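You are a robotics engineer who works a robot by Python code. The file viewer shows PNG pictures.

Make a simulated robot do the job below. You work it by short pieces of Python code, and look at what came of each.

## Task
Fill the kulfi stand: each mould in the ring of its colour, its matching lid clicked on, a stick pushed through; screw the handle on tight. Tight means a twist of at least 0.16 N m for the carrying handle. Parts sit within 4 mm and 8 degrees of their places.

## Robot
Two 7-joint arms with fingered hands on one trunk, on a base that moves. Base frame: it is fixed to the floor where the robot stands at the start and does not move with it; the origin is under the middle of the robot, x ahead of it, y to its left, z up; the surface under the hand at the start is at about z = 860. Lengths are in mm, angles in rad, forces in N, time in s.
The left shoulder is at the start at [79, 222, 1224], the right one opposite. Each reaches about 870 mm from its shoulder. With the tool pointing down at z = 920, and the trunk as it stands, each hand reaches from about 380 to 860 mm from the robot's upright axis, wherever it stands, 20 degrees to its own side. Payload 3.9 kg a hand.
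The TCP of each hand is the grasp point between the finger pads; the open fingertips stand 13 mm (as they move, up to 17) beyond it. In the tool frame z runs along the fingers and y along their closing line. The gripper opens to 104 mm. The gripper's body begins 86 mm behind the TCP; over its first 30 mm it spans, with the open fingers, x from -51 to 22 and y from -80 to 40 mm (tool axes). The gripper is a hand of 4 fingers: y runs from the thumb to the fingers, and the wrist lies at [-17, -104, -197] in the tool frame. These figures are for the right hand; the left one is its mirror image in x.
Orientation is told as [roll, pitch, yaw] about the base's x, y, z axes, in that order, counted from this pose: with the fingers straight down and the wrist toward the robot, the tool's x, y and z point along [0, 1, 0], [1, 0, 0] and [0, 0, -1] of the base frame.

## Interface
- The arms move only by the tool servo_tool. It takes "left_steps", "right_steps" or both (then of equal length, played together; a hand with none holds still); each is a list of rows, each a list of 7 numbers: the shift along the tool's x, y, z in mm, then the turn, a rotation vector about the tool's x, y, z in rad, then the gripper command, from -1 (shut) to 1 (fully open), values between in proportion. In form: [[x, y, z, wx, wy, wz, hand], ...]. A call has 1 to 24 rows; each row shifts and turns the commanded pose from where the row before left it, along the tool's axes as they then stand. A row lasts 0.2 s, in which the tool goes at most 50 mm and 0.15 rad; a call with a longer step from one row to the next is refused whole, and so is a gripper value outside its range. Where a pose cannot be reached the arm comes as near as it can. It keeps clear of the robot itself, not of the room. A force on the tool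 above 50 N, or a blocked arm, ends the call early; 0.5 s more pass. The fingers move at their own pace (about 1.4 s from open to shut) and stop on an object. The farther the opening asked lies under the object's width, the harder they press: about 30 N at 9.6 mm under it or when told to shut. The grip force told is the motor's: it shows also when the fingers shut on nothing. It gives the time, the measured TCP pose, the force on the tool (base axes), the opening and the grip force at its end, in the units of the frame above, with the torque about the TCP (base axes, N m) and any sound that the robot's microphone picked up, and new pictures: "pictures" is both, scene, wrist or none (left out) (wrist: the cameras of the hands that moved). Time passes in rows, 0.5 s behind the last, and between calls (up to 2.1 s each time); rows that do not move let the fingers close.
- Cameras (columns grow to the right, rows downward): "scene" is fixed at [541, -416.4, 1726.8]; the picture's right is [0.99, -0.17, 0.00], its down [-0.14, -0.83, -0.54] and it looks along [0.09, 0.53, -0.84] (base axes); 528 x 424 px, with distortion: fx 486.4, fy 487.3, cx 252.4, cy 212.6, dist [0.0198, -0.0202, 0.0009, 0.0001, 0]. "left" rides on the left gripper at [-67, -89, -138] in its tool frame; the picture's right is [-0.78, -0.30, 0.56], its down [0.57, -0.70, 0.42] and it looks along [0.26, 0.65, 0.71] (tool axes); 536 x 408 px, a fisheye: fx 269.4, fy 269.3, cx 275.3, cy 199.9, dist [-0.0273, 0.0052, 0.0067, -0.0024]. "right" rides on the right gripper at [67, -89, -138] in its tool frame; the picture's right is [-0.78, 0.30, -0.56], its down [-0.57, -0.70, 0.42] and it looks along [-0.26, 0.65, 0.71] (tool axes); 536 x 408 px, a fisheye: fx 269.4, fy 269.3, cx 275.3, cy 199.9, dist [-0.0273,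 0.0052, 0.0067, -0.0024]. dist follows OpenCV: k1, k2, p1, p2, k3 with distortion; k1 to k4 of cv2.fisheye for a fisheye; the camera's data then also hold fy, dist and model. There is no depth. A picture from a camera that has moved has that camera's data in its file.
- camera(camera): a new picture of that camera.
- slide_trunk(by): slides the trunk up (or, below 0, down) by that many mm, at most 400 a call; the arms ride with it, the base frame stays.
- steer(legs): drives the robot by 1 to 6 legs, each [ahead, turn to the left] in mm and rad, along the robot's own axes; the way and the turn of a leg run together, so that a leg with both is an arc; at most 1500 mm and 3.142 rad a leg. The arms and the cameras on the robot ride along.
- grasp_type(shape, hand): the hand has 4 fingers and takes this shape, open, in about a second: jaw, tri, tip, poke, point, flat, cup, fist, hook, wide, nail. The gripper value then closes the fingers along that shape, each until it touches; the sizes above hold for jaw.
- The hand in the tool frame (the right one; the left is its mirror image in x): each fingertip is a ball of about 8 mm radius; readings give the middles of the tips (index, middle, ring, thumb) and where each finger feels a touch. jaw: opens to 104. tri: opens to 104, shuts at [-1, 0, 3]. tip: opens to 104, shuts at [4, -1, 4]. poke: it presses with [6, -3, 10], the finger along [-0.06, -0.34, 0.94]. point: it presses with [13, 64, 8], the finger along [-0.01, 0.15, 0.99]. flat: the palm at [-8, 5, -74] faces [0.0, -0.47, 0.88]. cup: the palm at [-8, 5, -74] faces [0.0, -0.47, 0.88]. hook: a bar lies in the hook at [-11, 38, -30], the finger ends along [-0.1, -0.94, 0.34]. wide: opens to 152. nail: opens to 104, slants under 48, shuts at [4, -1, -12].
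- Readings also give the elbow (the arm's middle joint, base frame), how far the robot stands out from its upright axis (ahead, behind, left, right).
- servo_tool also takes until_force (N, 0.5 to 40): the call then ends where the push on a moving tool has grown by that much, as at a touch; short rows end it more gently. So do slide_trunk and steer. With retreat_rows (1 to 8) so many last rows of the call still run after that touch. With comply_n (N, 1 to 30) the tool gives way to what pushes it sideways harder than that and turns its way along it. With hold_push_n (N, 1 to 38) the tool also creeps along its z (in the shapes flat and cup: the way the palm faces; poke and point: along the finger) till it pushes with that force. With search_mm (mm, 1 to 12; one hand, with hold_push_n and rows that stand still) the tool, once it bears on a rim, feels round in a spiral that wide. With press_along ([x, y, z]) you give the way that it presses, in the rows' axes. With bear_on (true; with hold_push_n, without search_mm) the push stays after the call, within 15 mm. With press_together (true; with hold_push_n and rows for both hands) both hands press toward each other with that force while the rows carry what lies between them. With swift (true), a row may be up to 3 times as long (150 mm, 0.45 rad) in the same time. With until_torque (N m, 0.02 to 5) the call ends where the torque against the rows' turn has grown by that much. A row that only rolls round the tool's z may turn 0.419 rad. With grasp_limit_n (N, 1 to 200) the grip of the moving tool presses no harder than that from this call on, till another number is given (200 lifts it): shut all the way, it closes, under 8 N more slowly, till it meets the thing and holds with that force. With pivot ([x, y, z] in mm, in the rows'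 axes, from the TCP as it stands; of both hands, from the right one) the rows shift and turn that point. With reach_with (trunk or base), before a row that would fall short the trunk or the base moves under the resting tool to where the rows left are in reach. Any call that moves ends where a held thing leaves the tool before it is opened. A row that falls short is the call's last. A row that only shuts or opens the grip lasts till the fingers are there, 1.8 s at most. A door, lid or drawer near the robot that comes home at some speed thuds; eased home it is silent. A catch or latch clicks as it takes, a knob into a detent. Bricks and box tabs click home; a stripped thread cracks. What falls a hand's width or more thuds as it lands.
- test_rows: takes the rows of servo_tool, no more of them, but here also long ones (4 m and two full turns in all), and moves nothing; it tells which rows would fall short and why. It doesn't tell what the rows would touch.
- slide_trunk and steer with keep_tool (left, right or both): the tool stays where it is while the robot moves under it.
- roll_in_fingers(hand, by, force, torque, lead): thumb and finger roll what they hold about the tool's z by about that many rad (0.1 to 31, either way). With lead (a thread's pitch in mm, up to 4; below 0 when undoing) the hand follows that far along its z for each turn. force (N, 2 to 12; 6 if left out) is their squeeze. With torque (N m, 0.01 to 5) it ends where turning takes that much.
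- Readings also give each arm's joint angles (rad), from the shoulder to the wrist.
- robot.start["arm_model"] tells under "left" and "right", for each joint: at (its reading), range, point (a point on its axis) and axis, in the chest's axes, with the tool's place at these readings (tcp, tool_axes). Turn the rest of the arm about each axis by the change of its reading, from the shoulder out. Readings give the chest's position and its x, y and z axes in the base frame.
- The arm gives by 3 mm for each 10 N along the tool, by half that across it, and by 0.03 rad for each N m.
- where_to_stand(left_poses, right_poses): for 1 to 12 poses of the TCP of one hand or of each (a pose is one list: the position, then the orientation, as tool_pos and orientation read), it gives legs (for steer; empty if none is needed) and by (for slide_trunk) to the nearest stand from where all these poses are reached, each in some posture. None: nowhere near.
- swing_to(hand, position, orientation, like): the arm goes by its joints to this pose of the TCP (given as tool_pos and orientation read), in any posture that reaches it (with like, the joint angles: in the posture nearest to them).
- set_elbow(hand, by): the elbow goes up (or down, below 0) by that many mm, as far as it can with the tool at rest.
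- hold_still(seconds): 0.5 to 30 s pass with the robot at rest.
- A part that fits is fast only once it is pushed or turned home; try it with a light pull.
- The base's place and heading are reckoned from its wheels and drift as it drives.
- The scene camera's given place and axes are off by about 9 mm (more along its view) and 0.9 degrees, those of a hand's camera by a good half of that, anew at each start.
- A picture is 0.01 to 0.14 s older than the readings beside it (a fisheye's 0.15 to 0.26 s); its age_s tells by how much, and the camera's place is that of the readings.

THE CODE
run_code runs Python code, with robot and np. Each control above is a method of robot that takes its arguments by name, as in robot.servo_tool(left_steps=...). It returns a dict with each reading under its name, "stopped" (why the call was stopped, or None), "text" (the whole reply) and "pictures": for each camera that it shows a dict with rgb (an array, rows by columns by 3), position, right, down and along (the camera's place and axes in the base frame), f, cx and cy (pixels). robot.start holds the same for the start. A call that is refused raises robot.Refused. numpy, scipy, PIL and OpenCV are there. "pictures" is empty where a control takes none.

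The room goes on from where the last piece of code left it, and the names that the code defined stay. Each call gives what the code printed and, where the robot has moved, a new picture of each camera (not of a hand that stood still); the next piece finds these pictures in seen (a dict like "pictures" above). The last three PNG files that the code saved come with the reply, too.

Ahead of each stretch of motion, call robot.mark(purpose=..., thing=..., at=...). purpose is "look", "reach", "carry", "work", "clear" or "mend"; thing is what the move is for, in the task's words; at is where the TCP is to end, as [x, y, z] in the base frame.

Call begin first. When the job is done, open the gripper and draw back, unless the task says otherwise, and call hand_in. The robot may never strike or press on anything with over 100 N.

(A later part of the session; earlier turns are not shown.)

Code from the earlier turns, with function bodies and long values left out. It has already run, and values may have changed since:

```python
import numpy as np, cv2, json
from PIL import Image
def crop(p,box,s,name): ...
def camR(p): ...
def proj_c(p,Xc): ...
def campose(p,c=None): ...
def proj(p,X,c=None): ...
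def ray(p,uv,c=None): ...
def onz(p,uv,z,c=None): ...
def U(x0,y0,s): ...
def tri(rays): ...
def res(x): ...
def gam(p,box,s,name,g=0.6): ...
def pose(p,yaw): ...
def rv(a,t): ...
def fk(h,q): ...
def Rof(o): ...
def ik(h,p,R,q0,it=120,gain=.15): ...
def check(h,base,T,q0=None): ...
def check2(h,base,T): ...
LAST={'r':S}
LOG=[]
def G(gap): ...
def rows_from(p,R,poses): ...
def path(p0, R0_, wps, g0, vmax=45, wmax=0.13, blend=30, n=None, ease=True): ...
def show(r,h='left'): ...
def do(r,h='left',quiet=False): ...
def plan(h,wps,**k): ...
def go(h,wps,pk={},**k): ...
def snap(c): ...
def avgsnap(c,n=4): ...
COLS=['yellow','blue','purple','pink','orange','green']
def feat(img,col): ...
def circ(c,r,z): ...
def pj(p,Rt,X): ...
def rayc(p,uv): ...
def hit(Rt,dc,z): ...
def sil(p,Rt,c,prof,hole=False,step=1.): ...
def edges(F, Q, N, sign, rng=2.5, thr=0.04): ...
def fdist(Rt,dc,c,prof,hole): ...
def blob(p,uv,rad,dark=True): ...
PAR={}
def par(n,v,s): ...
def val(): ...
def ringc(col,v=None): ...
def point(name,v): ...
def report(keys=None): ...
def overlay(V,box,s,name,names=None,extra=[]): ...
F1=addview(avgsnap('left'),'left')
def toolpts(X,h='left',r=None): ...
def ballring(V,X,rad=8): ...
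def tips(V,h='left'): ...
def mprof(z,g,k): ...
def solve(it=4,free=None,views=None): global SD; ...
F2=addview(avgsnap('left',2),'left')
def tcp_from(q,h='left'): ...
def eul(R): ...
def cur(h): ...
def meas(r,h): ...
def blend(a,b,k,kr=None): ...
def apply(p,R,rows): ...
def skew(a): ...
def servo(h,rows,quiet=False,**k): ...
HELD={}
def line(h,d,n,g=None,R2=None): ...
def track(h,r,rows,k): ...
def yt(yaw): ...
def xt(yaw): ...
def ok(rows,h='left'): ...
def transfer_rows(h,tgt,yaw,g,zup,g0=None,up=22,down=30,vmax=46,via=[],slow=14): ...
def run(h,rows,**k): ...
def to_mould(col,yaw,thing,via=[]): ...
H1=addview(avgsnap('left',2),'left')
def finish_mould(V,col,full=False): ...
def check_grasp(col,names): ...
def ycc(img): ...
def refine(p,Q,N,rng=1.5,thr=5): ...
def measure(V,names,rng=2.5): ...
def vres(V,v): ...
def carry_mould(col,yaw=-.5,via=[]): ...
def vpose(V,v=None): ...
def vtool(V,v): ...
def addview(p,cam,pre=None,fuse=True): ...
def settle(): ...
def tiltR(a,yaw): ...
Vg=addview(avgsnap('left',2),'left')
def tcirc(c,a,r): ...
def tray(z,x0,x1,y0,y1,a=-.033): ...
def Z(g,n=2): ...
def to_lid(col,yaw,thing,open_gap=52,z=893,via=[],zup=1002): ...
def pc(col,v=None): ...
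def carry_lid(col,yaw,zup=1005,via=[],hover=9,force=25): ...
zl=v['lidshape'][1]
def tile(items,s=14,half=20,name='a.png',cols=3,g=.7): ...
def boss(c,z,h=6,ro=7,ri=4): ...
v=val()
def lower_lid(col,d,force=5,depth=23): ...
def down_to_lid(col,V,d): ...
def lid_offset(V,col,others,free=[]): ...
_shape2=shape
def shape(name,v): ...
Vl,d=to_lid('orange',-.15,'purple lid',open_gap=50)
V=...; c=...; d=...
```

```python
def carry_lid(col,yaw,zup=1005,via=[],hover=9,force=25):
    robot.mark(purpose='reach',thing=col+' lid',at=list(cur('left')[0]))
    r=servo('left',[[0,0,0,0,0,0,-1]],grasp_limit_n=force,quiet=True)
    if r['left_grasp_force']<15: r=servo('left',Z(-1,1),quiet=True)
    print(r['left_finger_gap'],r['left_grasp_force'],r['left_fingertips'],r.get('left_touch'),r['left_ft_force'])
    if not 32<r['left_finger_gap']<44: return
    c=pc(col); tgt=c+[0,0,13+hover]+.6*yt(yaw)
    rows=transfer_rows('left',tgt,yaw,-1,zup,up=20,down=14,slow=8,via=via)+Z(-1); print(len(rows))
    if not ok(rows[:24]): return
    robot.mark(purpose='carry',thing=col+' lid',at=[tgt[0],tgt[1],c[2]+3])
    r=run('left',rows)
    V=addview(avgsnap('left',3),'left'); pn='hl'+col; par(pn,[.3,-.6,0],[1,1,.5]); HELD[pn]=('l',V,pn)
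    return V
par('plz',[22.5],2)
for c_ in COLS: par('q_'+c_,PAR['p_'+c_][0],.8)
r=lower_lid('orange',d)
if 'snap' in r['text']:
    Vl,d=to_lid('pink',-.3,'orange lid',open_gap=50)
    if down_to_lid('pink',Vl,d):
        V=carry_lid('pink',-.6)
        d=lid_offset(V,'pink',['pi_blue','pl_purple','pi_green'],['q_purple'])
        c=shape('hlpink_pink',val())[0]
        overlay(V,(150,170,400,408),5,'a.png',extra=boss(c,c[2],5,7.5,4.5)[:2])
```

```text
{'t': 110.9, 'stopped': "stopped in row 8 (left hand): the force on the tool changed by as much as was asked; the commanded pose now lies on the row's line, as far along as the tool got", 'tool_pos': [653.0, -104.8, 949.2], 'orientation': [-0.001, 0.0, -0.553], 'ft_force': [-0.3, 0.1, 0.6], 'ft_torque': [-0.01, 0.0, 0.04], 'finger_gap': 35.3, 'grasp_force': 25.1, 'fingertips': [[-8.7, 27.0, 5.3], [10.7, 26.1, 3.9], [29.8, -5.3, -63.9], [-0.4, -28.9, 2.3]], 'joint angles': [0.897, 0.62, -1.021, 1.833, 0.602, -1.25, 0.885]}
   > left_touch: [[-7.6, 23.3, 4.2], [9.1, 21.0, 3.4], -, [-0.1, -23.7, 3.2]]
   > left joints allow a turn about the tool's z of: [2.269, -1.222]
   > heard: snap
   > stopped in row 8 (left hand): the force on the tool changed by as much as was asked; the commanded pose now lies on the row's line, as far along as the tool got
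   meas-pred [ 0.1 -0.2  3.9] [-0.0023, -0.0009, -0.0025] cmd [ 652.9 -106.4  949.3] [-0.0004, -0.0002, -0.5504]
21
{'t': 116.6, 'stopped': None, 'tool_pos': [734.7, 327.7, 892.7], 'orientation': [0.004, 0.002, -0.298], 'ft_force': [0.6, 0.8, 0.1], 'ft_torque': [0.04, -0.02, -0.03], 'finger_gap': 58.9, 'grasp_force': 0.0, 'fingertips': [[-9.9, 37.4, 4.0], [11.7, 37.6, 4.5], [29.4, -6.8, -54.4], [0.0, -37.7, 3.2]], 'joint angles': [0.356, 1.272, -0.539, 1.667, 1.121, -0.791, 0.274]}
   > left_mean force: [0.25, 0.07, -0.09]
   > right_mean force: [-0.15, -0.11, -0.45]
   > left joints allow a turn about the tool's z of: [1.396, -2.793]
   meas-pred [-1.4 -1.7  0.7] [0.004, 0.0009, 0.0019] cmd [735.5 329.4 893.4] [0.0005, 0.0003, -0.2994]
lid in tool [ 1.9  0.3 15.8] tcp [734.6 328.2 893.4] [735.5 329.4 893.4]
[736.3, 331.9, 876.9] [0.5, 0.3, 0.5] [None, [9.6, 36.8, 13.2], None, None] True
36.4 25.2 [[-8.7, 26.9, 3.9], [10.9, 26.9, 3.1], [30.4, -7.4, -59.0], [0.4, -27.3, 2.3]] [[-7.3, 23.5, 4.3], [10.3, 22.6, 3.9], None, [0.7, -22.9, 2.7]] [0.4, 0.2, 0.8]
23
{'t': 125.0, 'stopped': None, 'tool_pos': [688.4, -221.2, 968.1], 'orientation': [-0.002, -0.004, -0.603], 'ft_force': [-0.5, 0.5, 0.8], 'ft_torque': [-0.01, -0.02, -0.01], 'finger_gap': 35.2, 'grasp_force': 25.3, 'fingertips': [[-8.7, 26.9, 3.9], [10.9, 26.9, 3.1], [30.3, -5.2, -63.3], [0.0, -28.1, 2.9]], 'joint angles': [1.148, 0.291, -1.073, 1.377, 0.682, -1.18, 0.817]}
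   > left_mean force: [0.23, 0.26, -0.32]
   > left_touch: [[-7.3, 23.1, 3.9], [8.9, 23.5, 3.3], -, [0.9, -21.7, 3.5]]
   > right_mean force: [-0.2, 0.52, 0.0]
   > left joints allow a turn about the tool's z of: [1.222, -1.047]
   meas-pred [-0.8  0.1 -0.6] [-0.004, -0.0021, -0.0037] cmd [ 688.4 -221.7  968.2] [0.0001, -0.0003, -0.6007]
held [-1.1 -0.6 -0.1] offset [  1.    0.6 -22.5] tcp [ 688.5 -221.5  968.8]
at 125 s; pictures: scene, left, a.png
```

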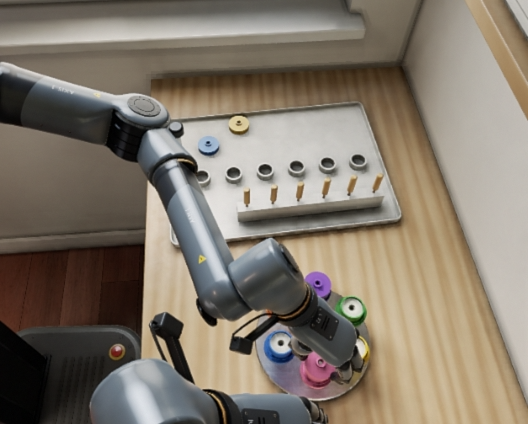

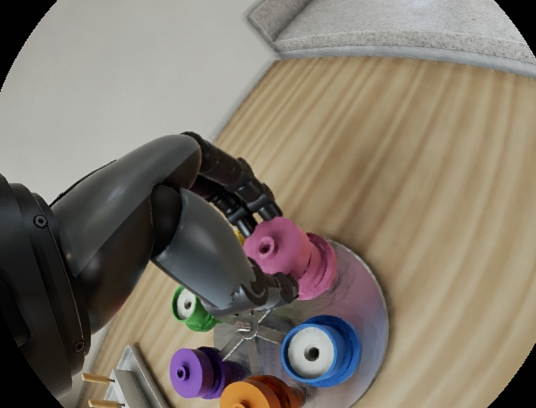

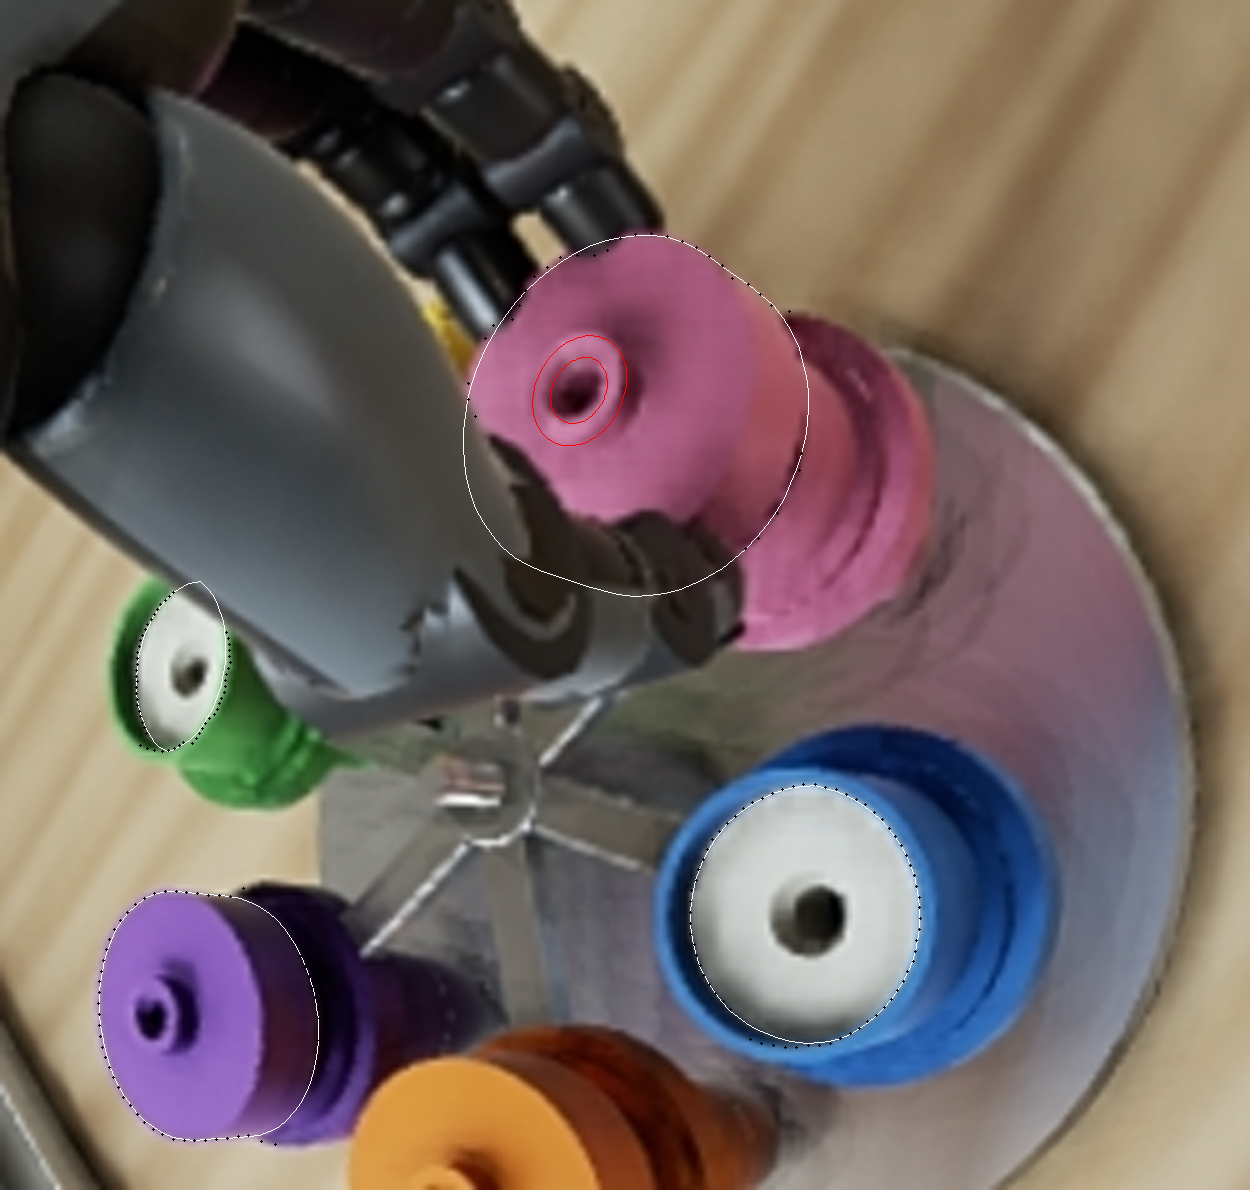

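```python
r=lower_lid('pink',d)
if 'snap' in r['text']:
    Vl,d=to_lid('blue',-.85,'pink lid',open_gap=50)
    crop(Vl['p'],(200,200,500,408),4,'b.png')
    if down_to_lid('blue',Vl,d):
        V=carry_lid('blue',-.15)
        d=lid_offset(V,'blue',['pl_orange','pl_pink','pl_purple','pi_yellow','pi_green'],['q_pink','q_orange','q_purple'])
        c=shape('hlblue_blue',val())[0]
        overlay(V,(150,140,400,378),5,'a.png',extra=boss(c,c[2],5,7.5,4.5)[:2])
```

```text
{'t': 127.3, 'stopped': "stopped in row 8 (left hand): the force on the tool changed by as much as was asked; the commanded pose now lies on the row's line, as far along as the tool got", 'tool_pos': [688.0, -220.4, 949.0], 'orientation': [-0.002, -0.009, -0.605], 'ft_force': [0.0, -0.4, 0.6], 'ft_torque': [-0.03, -0.01, -0.02], 'finger_gap': 35.3, 'grasp_force': 25.2, 'fingertips': [[-8.7, 26.9, 3.9], [10.6, 25.7, 4.3], [29.5, -4.2, -63.9], [-0.7, -28.7, 3.2]], 'joint angles': [1.121, 0.284, -1.089, 1.36, 0.654, -1.143, 0.817]}
   > left_touch: [[-7.5, 23.3, 4.1], [8.5, 22.1, 3.0], -, [-1.0, -23.3, 2.7]]
   > left joints allow a turn about the tool's z of: [1.222, -1.222]
   > heard: snap
   > stopped in row 8 (left hand): the force on the tool changed by as much as was asked; the commanded pose now lies on the row's line, as far along as the tool got
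   meas-pred [-1.2  0.4  3.9] [-0.0052, -0.0058, -0.0048] cmd [ 688.8 -221.   949.1] [0.0, -0.0012, -0.6014]
23
{'t': 134.0, 'stopped': None, 'tool_pos': [575.6, 322.2, 890.4], 'orientation': [-0.004, 0.002, -0.852], 'ft_force': [-1.1, -0.3, -0.4], 'ft_torque': [0.01, 0.02, -0.03], 'finger_gap': 60.7, 'grasp_force': 0.2, 'fingertips': [[-9.3, 37.3, 3.6], [11.1, 37.6, 4.0], [29.7, -7.2, -54.1], [0.4, -38.0, 2.8]], 'joint angles': [0.133, 1.866, -0.618, 2.051, 2.096, -0.435, -0.681]}
   > left_mean force: [-0.16, 0.04, 0.07]
   > right_mean force: [-0.11, -0.39, -0.24]
   > left joints allow a turn about the tool's z of: [2.967, 0.0]
   meas-pred [-0.8  1.1 -2.1] [-0.0017, 0.0039, -0.0019] cmd [575.9 321.  892. ] [-0.0008, -0.0005, -0.85]
lid in tool [ 0.  -0.2 13.8] tcp [575.9 321.1 891.4] [575.9 321.  892. ]
[577.1, 321.1, 877.1] [0.0, 0.8, 0.5] None True
37.0 17.7 [[-9.5, 27.0, 4.2], [11.7, 25.9, 4.1], [30.0, -7.2, -59.0], [0.6, -29.3, 3.0]] [[-8.6, 22.4, 4.2], [8.2, 21.6, 3.4], None, [0.2, -23.2, 2.9]] [-0.1, -0.1, 0.2]
21
{'t': 143.2, 'stopped': None, 'tool_pos': [640.3, -174.7, 968.4], 'orientation': [0.007, 0.0, -0.152], 'ft_force': [-0.6, 0.7, 0.2], 'ft_torque': [-0.01, 0.0, 0.01], 'finger_gap': 36.9, 'grasp_force': 16.9, 'fingertips': [[-9.5, 27.0, 4.2], [11.7, 25.9, 4.1], [30.2, -5.2, -64.1], [0.0, -29.2, 2.3]], 'joint angles': [1.033, 0.332, -1.082, 1.646, 0.447, -1.567, 1.312]}
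   > left_mean force: [-0.24, -0.22, -0.48]
   > left_touch: [[-8.1, 21.6, 4.0], [10.2, 20.8, 4.2], -, [-0.9, -24.2, 3.1]]
   > right_mean force: [-0.12, 0.1, 0.04]
   > left joints allow a turn about the tool's z of: [2.269, -1.222]
   meas-pred [ 1.9 -0.7  0.2] [0.0059, -0.0014, -0.0022] cmd [ 638.5 -174.1  968.3] [0.0005, 0.0, -0.1495]
held [-1.  -0.9  0.2] offset [ -1.6   0.2 -22.5] tcp [ 639.9 -173.2  969.1]
at 143 s; pictures: scene, left, b.png, a.png
```

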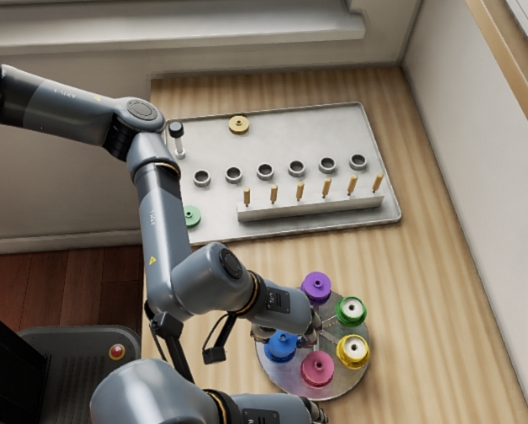

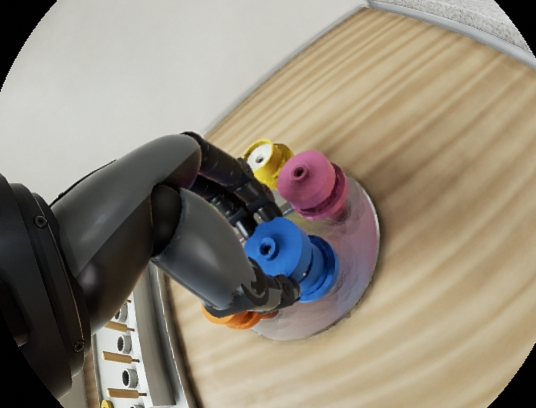

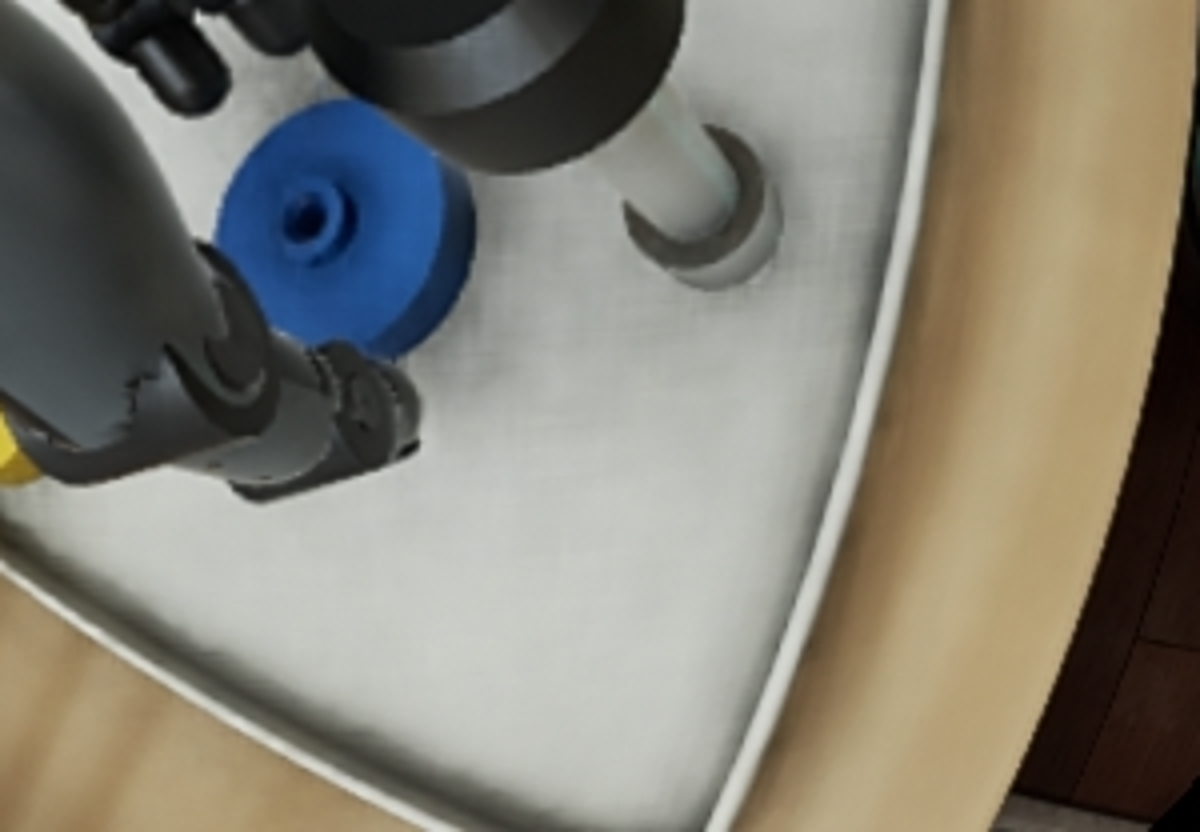

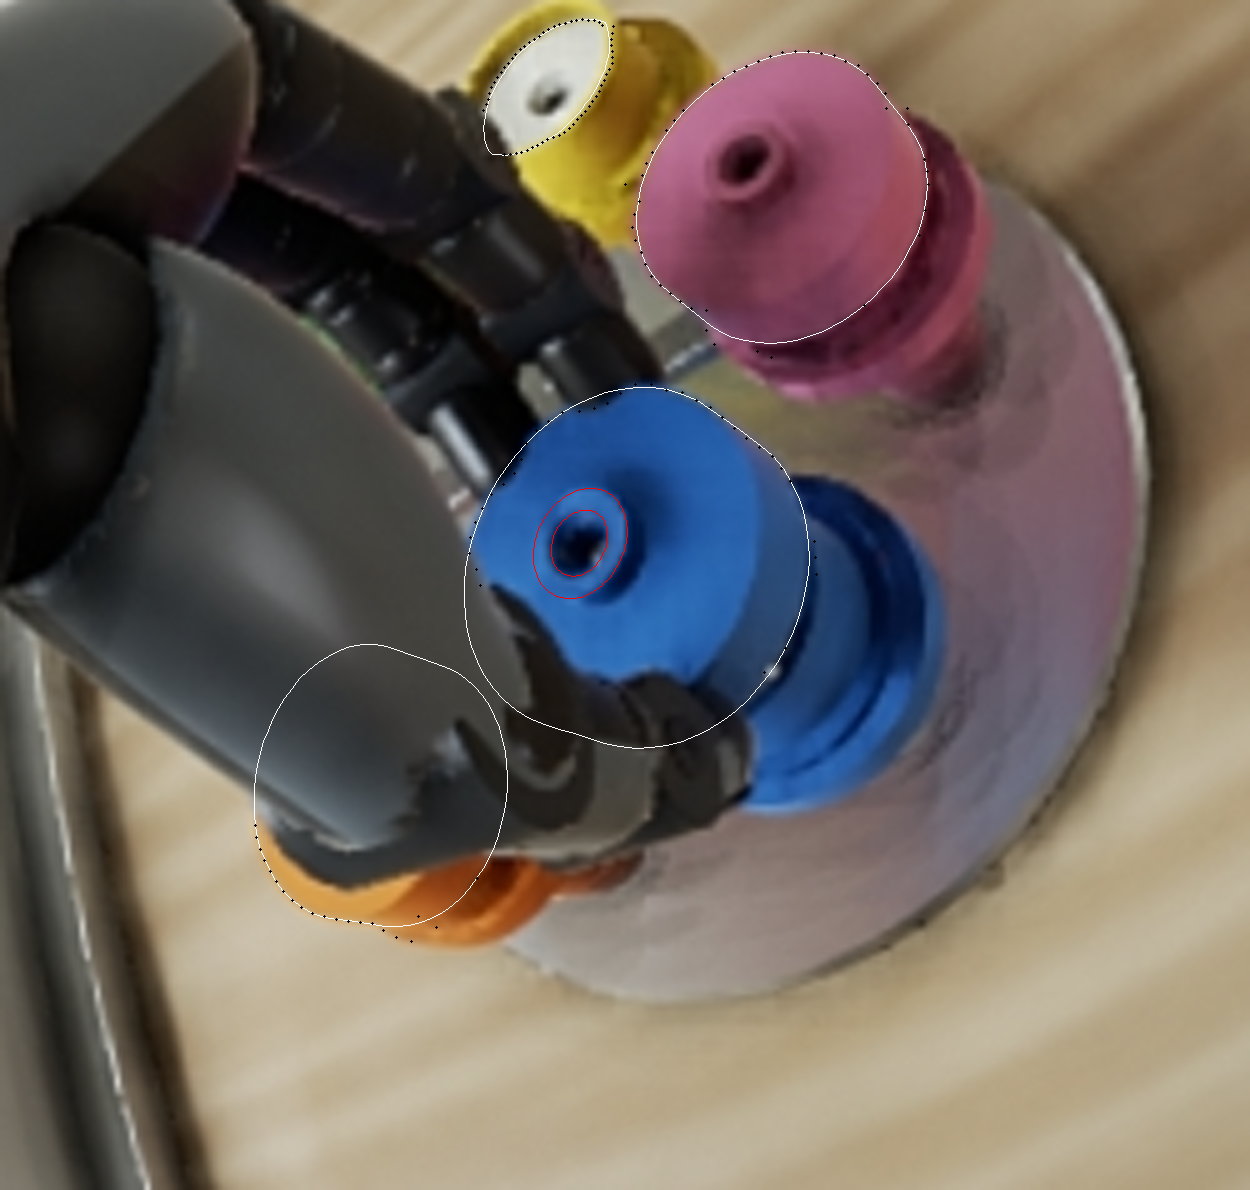

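```python
VH=Vl
print([ (r['t'],r['left_elbow'],r['stands out']) for r in LOG if 133<r['t']<135])
r=lower_lid('blue',d)
if 'snap' in r['text']:
    Vl,d=to_lid('yellow',-.15,'blue lid',open_gap=50); VH2=Vl; print(LAST['r']['left_elbow'])
    crop(Vl['p'],(200,100,536,408),4,'b.png')
    if down_to_lid('yellow',Vl,d):
        V=carry_lid('yellow',-.5)
        d=lid_offset(V,'yellow',['pl_blue','pl_pink','pl_purple','pi_green'],['q_pink','q_blue','q_purple'])
        c=shape('hlyellow_yellow',val())[0]
        overlay(V,(190,170,450,408),5,'a.png',extra=boss(c,c[2],5,7.5,4.5)[:2])
```

```text
[(134.0, [239.1, 481.8, 1290.4], [632.0, 241.0, 574.0, 553.0])]
{'t': 145.5, 'stopped': "stopped in row 8 (left hand): the force on the tool changed by as much as was asked; the commanded pose now lies on the row's line, as far along as the tool got", 'tool_pos': [635.6, -174.7, 949.0], 'orientation': [0.007, -0.002, -0.152], 'ft_force': [0.3, -0.4, 1.2], 'ft_torque': [-0.06, -0.03, 0.0], 'finger_gap': 35.7, 'grasp_force': 24.9, 'fingertips': [[-8.8, 25.7, 5.0], [11.7, 25.9, 4.1], [30.2, -5.2, -64.1], [0.4, -28.7, 2.7]], 'joint angles': [1.005, 0.326, -1.108, 1.634, 0.414, -1.539, 1.326]}
   > left_touch: [[-7.6, 22.3, 4.6], [9.8, 21.0, 3.7], -, [-0.5, -23.9, 3.0]]
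   > left joints allow a turn about the tool's z of: [2.443, -1.222]
   > heard: snap
   > stopped in row 8 (left hand): the force on the tool changed by as much as was asked; the commanded pose now lies on the row's line, as far along as the tool got
   meas-pred [-0.5 -1.7  4.5] [0.0047, -0.0031, -0.0027] cmd [ 636.7 -174.5  949.8] [0.0011, -0.0003, -0.1499]
23
{'t': 151.9, 'stopped': None, 'tool_pos': [654.2, 373.6, 890.0], 'orientation': [0.002, 0.002, -0.147], 'ft_force': [-0.6, 1.2, -0.2], 'ft_torque': [-0.01, 0.02, -0.01], 'finger_gap': 59.0, 'grasp_force': 0.0, 'fingertips': [[-9.7, 37.6, 3.8], [11.6, 37.3, 3.7], [29.8, -7.9, -54.8], [-0.4, -38.8, 3.9]], 'joint angles': [-0.152, 1.283, -0.119, 1.916, 0.946, -0.82, 0.443]}
   > left_mean force: [0.6, -0.25, -0.13]
   > right_mean force: [0.05, 0.07, 0.04]
   > left joints allow a turn about the tool's z of: [3.142, -1.745]
   meas-pred [-1.   0.8 -1.5] [0.0027, 0.0003, 0.0035] cmd [654.5 372.3 892.4] [-0.0003, 0.0, -0.1493]
lid in tool [-1.4  0.5 14.4] tcp [654.1 373.6 892.1] [654.5 372.3 892.4]
[213.4, 483.6, 1131.3]
[655.2, 373.2, 876.6] [0.6, -0.3, 1.0] [None, [9.9, 36.8, 13.5], None, None] True
36.3 24.5 [[-9.1, 26.8, 3.5], [10.3, 26.6, 4.6], [30.0, -7.0, -59.0], [1.4, -28.9, 2.7]] [[-9.7, 22.6, 4.6], [9.1, 21.9, 4.5], None, [-0.2, -24.4, 2.7]] [1.1, -0.3, 0.0]
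23
{'t': 159.9, 'stopped': None, 'tool_pos': [753.9, -201.5, 969.5], 'orientation': [-0.001, -0.001, -0.497], 'ft_force': [0.3, 0.1, -0.3], 'ft_torque': [0.01, 0.02, -0.01], 'finger_gap': 34.5, 'grasp_force': 25.2, 'fingertips': [[-9.1, 26.8, 3.5], [10.5, 24.8, 3.0], [29.6, -5.6, -63.5], [0.9, -29.0, 3.0]], 'joint angles': [1.192, 0.206, -0.988, 1.093, 0.679, -1.126, 0.726]}
   > left_mean force: [0.04, 0.35, -0.3]
   > left_touch: [[-9.0, 21.7, 3.0], [8.3, 21.6, 4.5], -, [-1.0, -23.9, 3.2]]
   > right_mean force: [-0.43, 0.0, 0.11]
   > left joints allow a turn about the tool's z of: [0.873, -0.873]
   meas-pred [-0.9 -0.8  0.9] [-0.0025, -0.0004, 0.0027] cmd [ 754.5 -201.5  968.8] [-0.0004, -0.0004, -0.5002]
held [-1.2 -0.5  0.1] offset [  0.7   1.6 -21.5] tcp [ 754.6 -201.8  967.9]
at 160 s; pictures: scene, left, b.png, a.png
```

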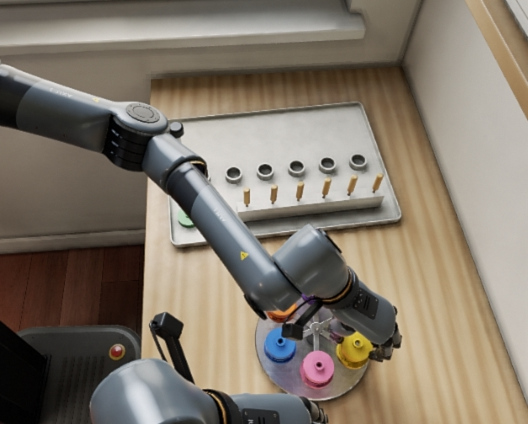

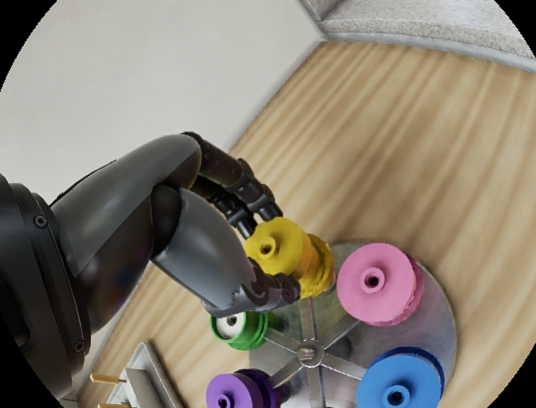

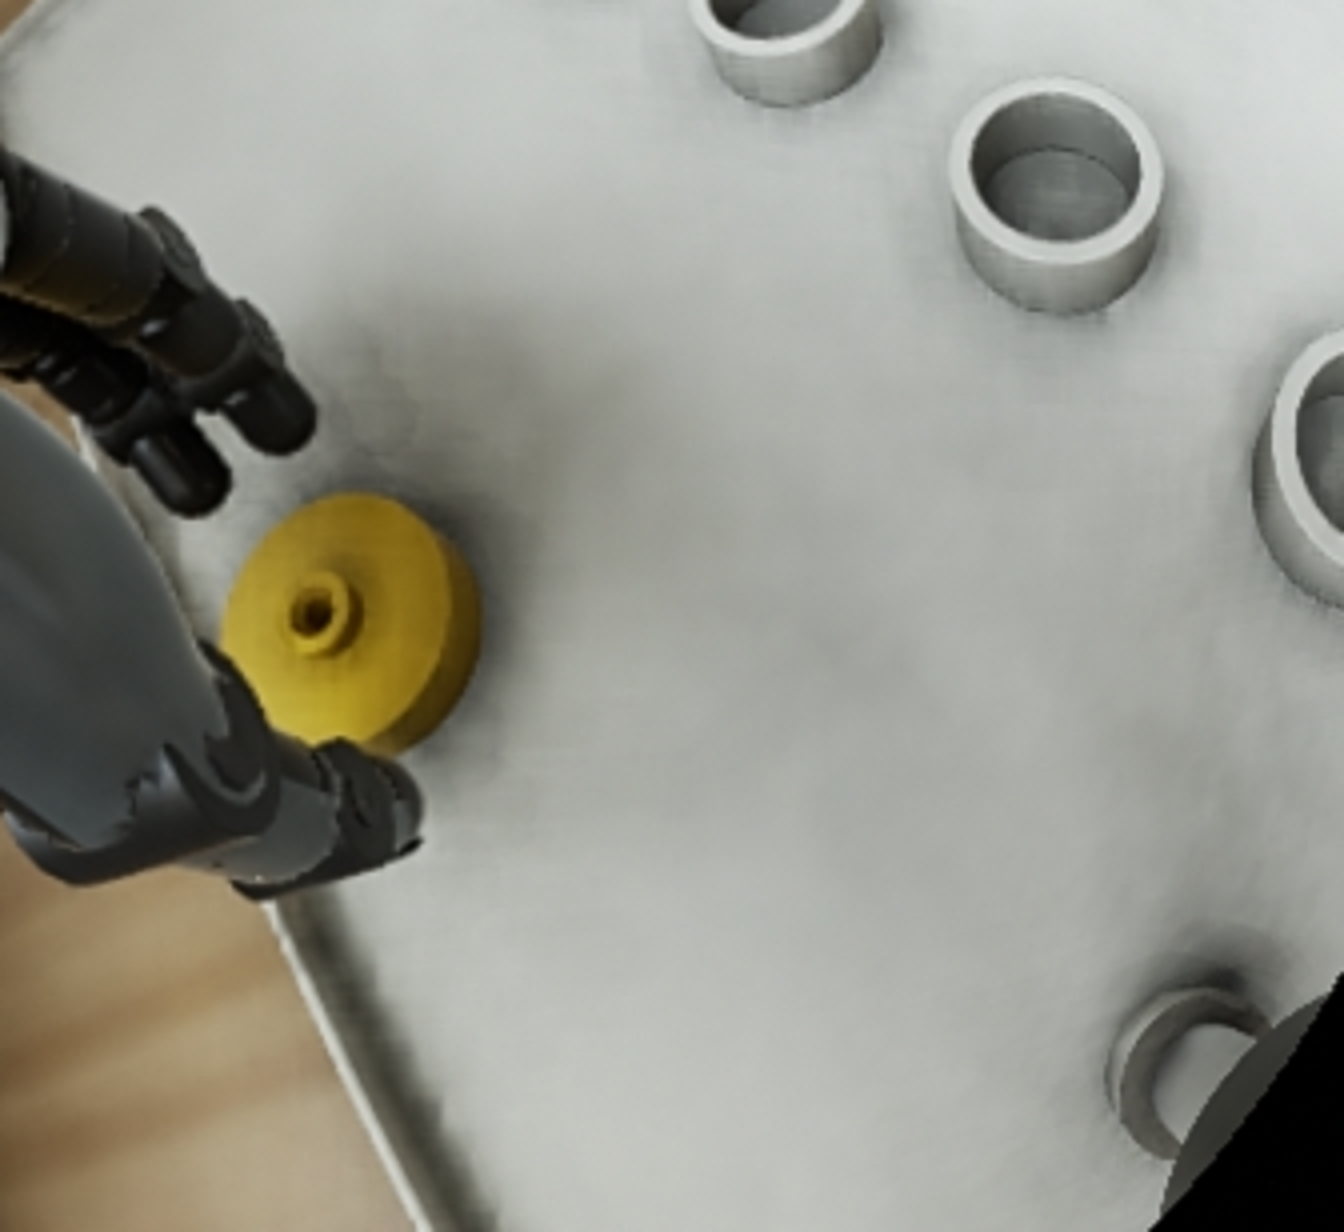

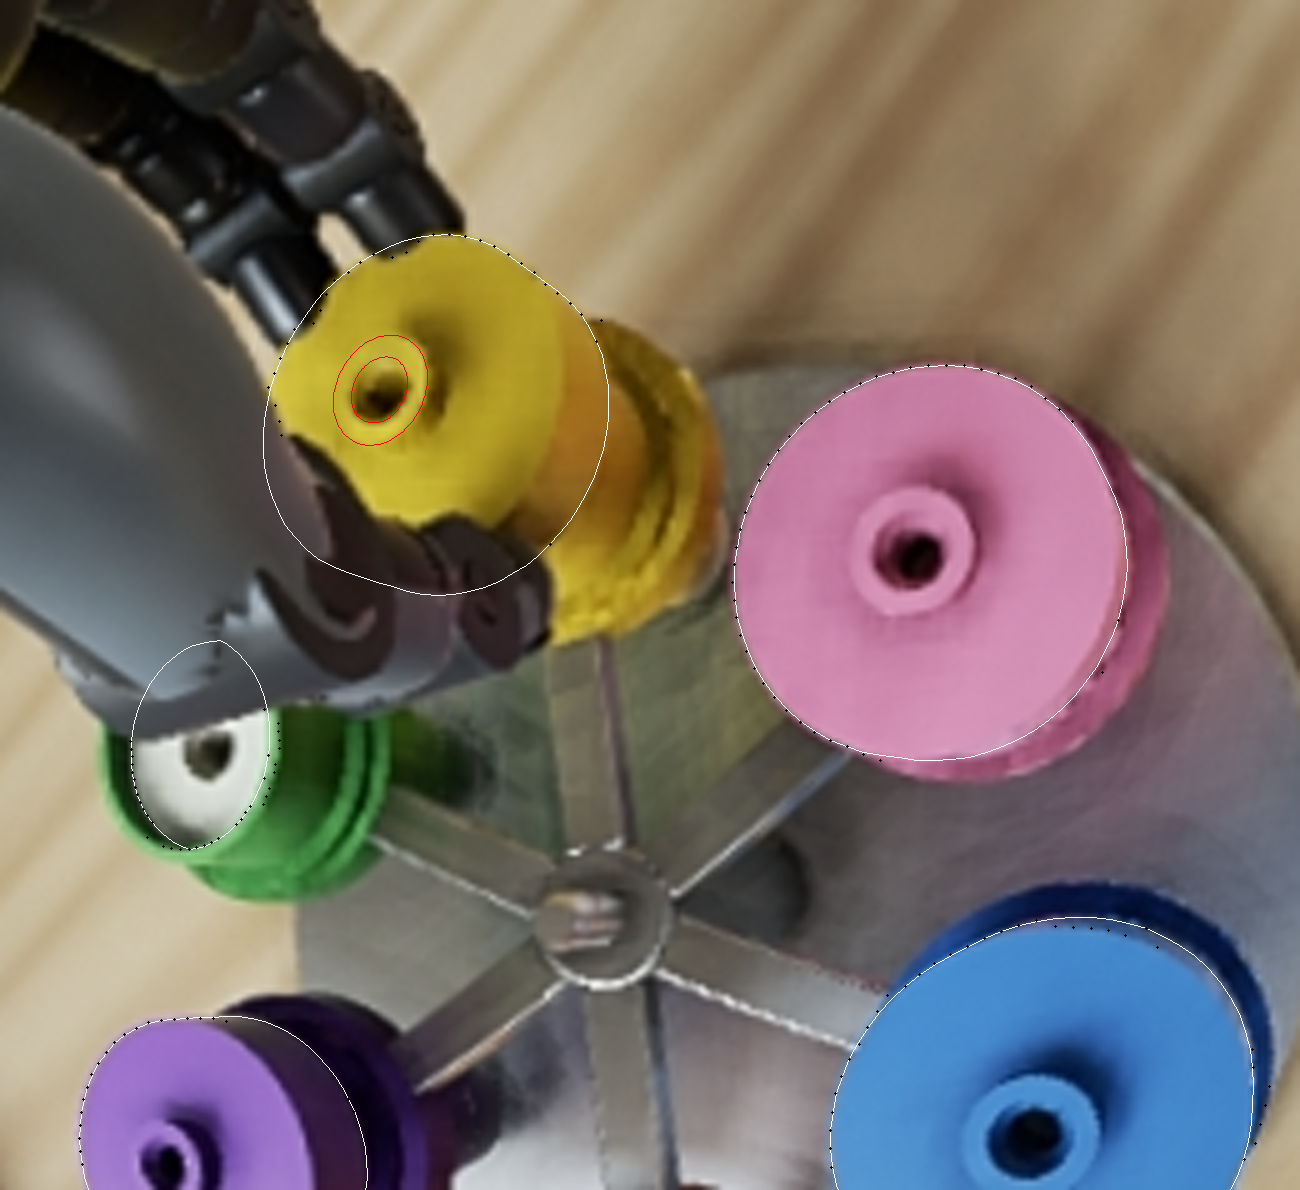

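```python
r=lower_lid('yellow',d*.8)
if 'snap' in r['text']:
    res_=to_lid('green',-.95,'yellow lid',open_gap=50,zup=985)
    if res_:
        Vl,d=res_; print(LAST['r']['left_elbow'])
        crop(Vl['p'],(200,100,536,408),4,'b.png')
        if down_to_lid('green',Vl,d):
            V=carry_lid('green',-.05,zup=992)
            d=lid_offset(V,'green',['pl_blue','pl_pink','pl_purple','pl_yellow'],['q_pink','q_blue','q_purple','q_yellow'])
            c=shape('hlgreen_green',val())[0]
            overlay(V,(210,150,520,408),4,'a.png',extra=boss(c,c[2],5,7.5,4.5)[:2])
```

```text
{'t': 162.4, 'stopped': "stopped in row 8 (left hand): the force on the tool changed by as much as was asked; the commanded pose now lies on the row's line, as far along as the tool got", 'tool_pos': [755.7, -200.5, 948.3], 'orientation': [-0.002, -0.004, -0.498], 'ft_force': [0.3, -0.6, 0.4], 'ft_torque': [0.02, 0.02, 0.0], 'finger_gap': 35.1, 'grasp_force': 24.7, 'fingertips': [[-9.2, 26.6, 3.4], [10.5, 24.8, 3.0], [29.6, -5.6, -63.5], [0.9, -29.0, 3.0]], 'joint angles': [1.175, 0.208, -1.023, 1.073, 0.675, -1.079, 0.738]}
   > left_touch: [[-9.6, 21.7, 4.1], [9.1, 20.7, 3.7], -, [0.5, -23.3, 4.0]]
   > left joints allow a turn about the tool's z of: [0.873, -0.873]
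   > heard: snap
   > stopped in row 8 (left hand): the force on the tool changed by as much as was asked; the commanded pose now lies on the row's line, as far along as the tool got
   meas-pred [ 0.9 -0.6  3.4] [-0.003, -0.0023, 0.002] cmd [ 755.6 -200.4  949.3] [-0.0005, -0.0008, -0.4998]
19
{'t': 168.1, 'stopped': None, 'tool_pos': [513.3, 139.1, 891.4], 'orientation': [0.002, -0.003, -0.951], 'ft_force': [-0.4, -0.5, 0.3], 'ft_torque': [-0.03, 0.01, 0.05], 'finger_gap': 59.5, 'grasp_force': 0.1, 'fingertips': [[-10.1, 37.3, 3.7], [11.1, 37.2, 4.5], [29.7, -7.5, -54.2], [0.2, -37.6, 3.3]], 'joint angles': [-0.18, 1.096, -0.26, 2.421, 0.948, -1.002, -0.017]}
   > left_mean force: [0.37, -0.11, -0.29]
   > right_mean force: [0.06, -0.39, -0.05]
   > left joints allow a turn about the tool's z of: [3.665, -2.094]
   meas-pred [-0.1  1.1 -1.2] [-0.0016, -0.0019, -0.0012] cmd [512.8 138.9 892.4] [0.0001, -0.0006, -0.9503]
lid in tool [-0.7 -0.1 14.9] tcp [513.  139.4 892.5] [512.8 138.9 892.4]
[191.5, 460.1, 1080.7]
[511.7, 137.9, 877.5] [0.1, -0.4, 0.8] [[-14.7, 39.8, 12.6], None, None, None] True
36.1 25.0 [[-9.4, 26.2, 3.8], [10.9, 25.9, 3.4], [30.2, -6.9, -58.5], [0.2, -29.7, 2.9]] [[-7.9, 20.9, 3.7], [9.7, 22.5, 3.9], None, [0.3, -23.0, 3.5]] [-0.4, -0.1, 1.1]
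18
{'t': 175.3, 'stopped': None, 'tool_pos': [772.6, -133.9, 966.5], 'orientation': [0.005, 0.007, -0.049], 'ft_force': [0.1, -0.1, -0.9], 'ft_torque': [0.0, 0.0, 0.0], 'finger_gap': 34.7, 'grasp_force': 24.9, 'fingertips': [[-9.1, 25.5, 3.9], [10.9, 25.9, 3.4], [29.0, -3.6, -65.0], [-1.3, -29.0, 2.5]], 'joint angles': [1.096, 0.216, -0.883, 1.143, 0.415, -1.368, 1.066]}
   > left_mean force: [0.16, -0.48, -0.35]
   > left_touch: [[-7.4, 21.1, 3.9], [9.6, 22.4, 3.7], -, [-1.0, -22.8, 3.6]]
   > right_mean force: [0.02, -0.32, 0.08]
   > left joints allow a turn about the tool's z of: [1.396, -0.698]
   meas-pred [ 2.1  0.2 -0.8] [0.0051, 0.0055, 0.0009] cmd [ 771.3 -134.2  967.9] [0.0006, 0.001, -0.0494]
held [ 1.4 -0.7  0.2] offset [ -2.5  -2.1 -20. ] tcp [ 773.2 -133.7  966.5]
at 175 s; pictures: scene, left, b.png, a.png
```

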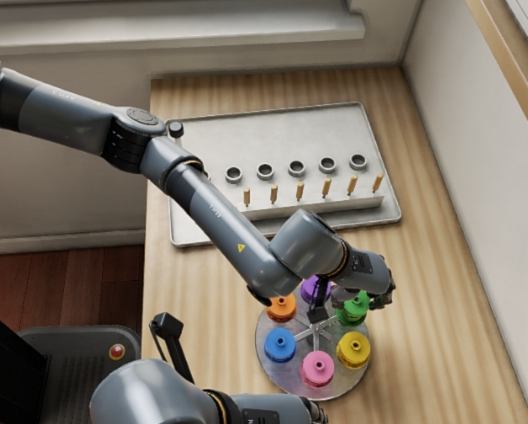

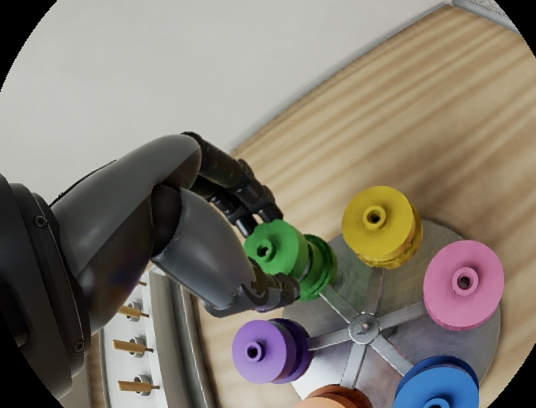

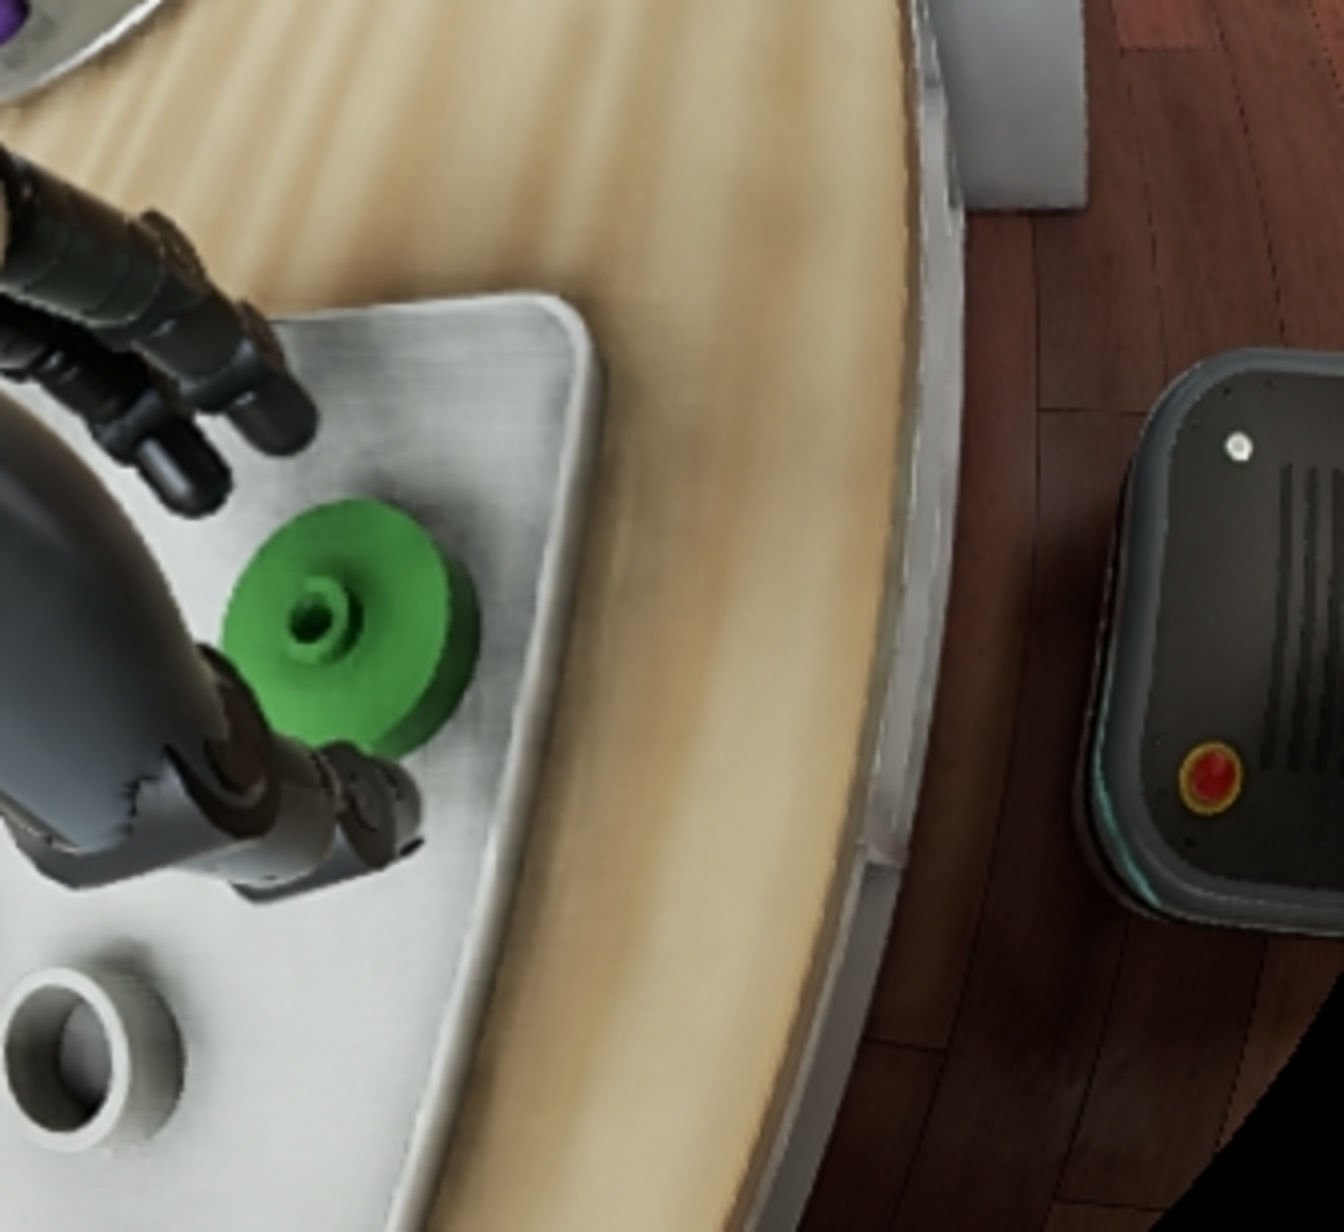

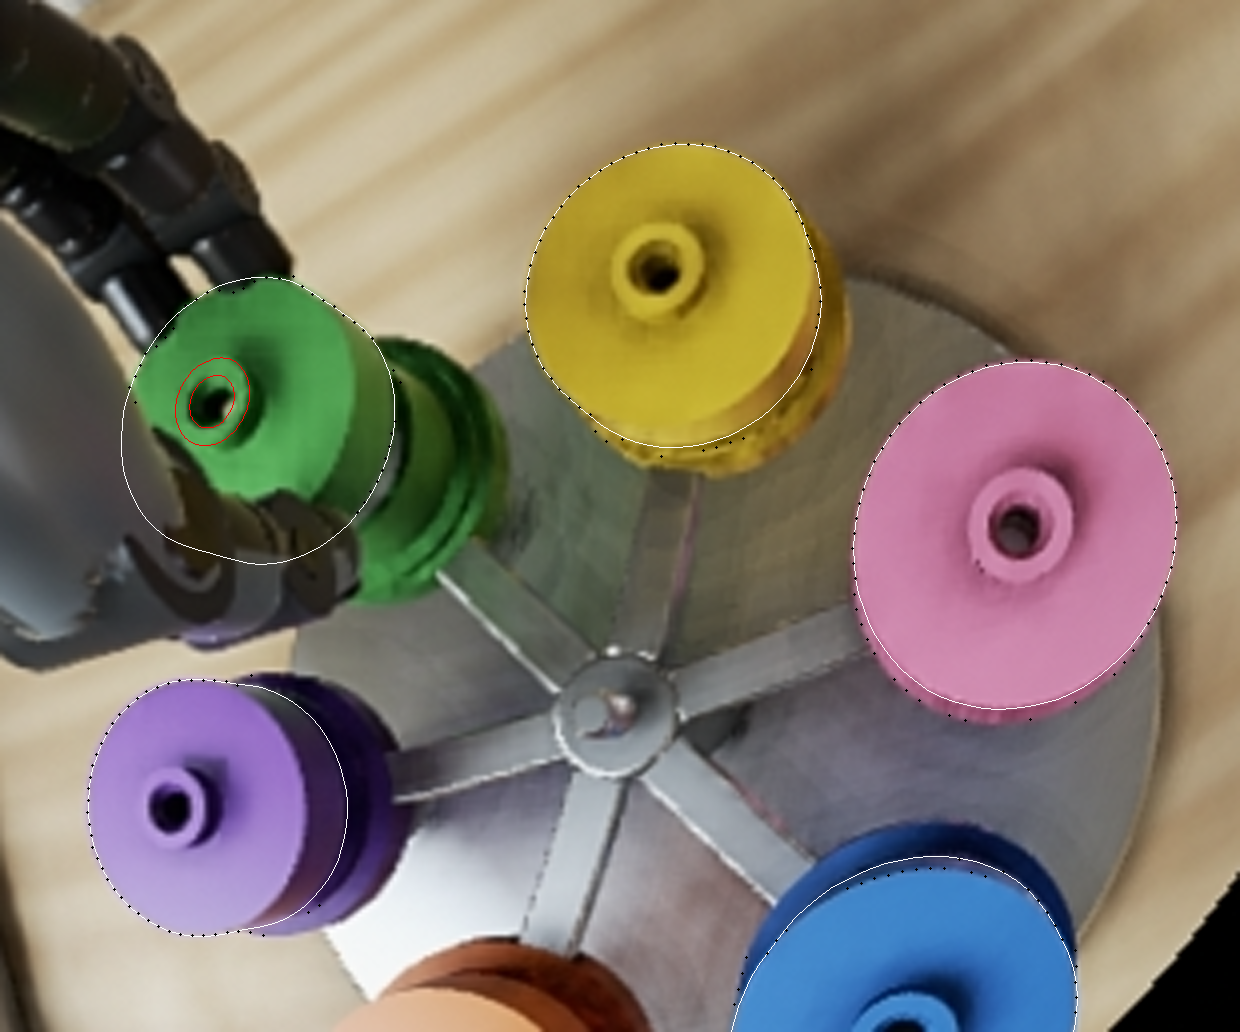

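```python
def medges(V,c,r,z,sign,rng=1.6):
    # luminance edges of a level circle; sign=+1: brighter outside
    Rt=vpose(V); Q,N=sil(V['p'],Rt,c,[(r,z)]); Y=np.asarray(V['p']['rgb'],float)@[.299,.587,.114]
    return edges(np.log(Y+15)*.3,Q,N,-sign,rng,thr=.02)
_shape3=shape
par('boss',[5,4.5],[1,.5])
def shape(name,v):
    if name[0]=='B':
        c,prof,_=_shape3(name[1:],v); return c,[(v['boss'][1],prof[0][1]+v['boss'][0])],True
    return _shape3(name,v)
_measure=measure
def measure(V,names,rng=2.5):
    _measure(V,[n for n in names if n[0]!='B'],rng); v=val(); Rt=vpose(V,v); p=V['p']
    for n in names:
        if n[0]!='B': continue
        c,prof,hole=shape(n,v); Q,N=sil(p,Rt,c,prof,False); Y=np.asarray(p['rgb'],float)@[.299,.587,.114]
        Q,N=edges(Y/255,Q,N,-1,min(rng,1.5),thr=.025)
        if len(Q)<8: V['E'].pop(n,None); continue
        dc=rayc(p,Q); w=np.abs(fdist(Rt,rayc(p,Q+.5*N),c,prof,hole)-fdist(Rt,rayc(p,Q-.5*N),c,prof,hole))
        V['E'][n]=(Q,dc,np.linalg.norm(np.r_[c[:2],prof[0][1]]-Rt[1])/np.maximum(w,.2)/.25/np.sqrt(max(1,len(Q)/8)))
V['E'].pop('pl_blue',None)
for k in range(2):
    measure(V,['Bhlgreen_green','Bpl_yellow','Bpl_pink','Bpl_purple'],2); solve(2,free=['v%d'%V['i'],'hlgreen','q_pink','q_purple','q_yellow','plz'],views=[V])
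v=val(); c=shape('hlgreen_green',v)[0]; d=pc('green')-c; print(v['hlgreen'],d,vtool(V,v)[0],v['plz'],[v['q_'+k] for k in COLS])
def ql(col,v=None):
    v=v or val(); return np.r_[ringc(col,v)[:2]+v['q_'+col],v['stand'][2]+v['plz'][0]]
tile([(V,c+[0,0,5],boss(c,c[2],5,7.5,4.5))]+[(V,ql(k)+[0,0,5],boss(ql(k),ql(k)[2],5,7.5,4.5)) for k in ('yellow','pink','purple')],s=14,half=20,cols=2)
g=pc('green'); overlay(V,(230,200,360,320),9,'b.png',extra=[circ(g,20,g[2]),circ(g,23.4,g[2]-17.5),circ(ringc('green'),26.9,ringc('green')[2])])
```

```text
[ 1.6 -0.9 -0.4] [ -2.   -2.  -21.7] [ 772.9 -133.9  967.7] [23.7] [array([-1.2,  0.9]), array([-0.4, -0.3]), array([-0.1, -0.5]), array([0.3, 0.8]), array([-0.3,  0.1]), array([-0.8, -0.2])]
at 175 s; pictures: a.png, b.png
```

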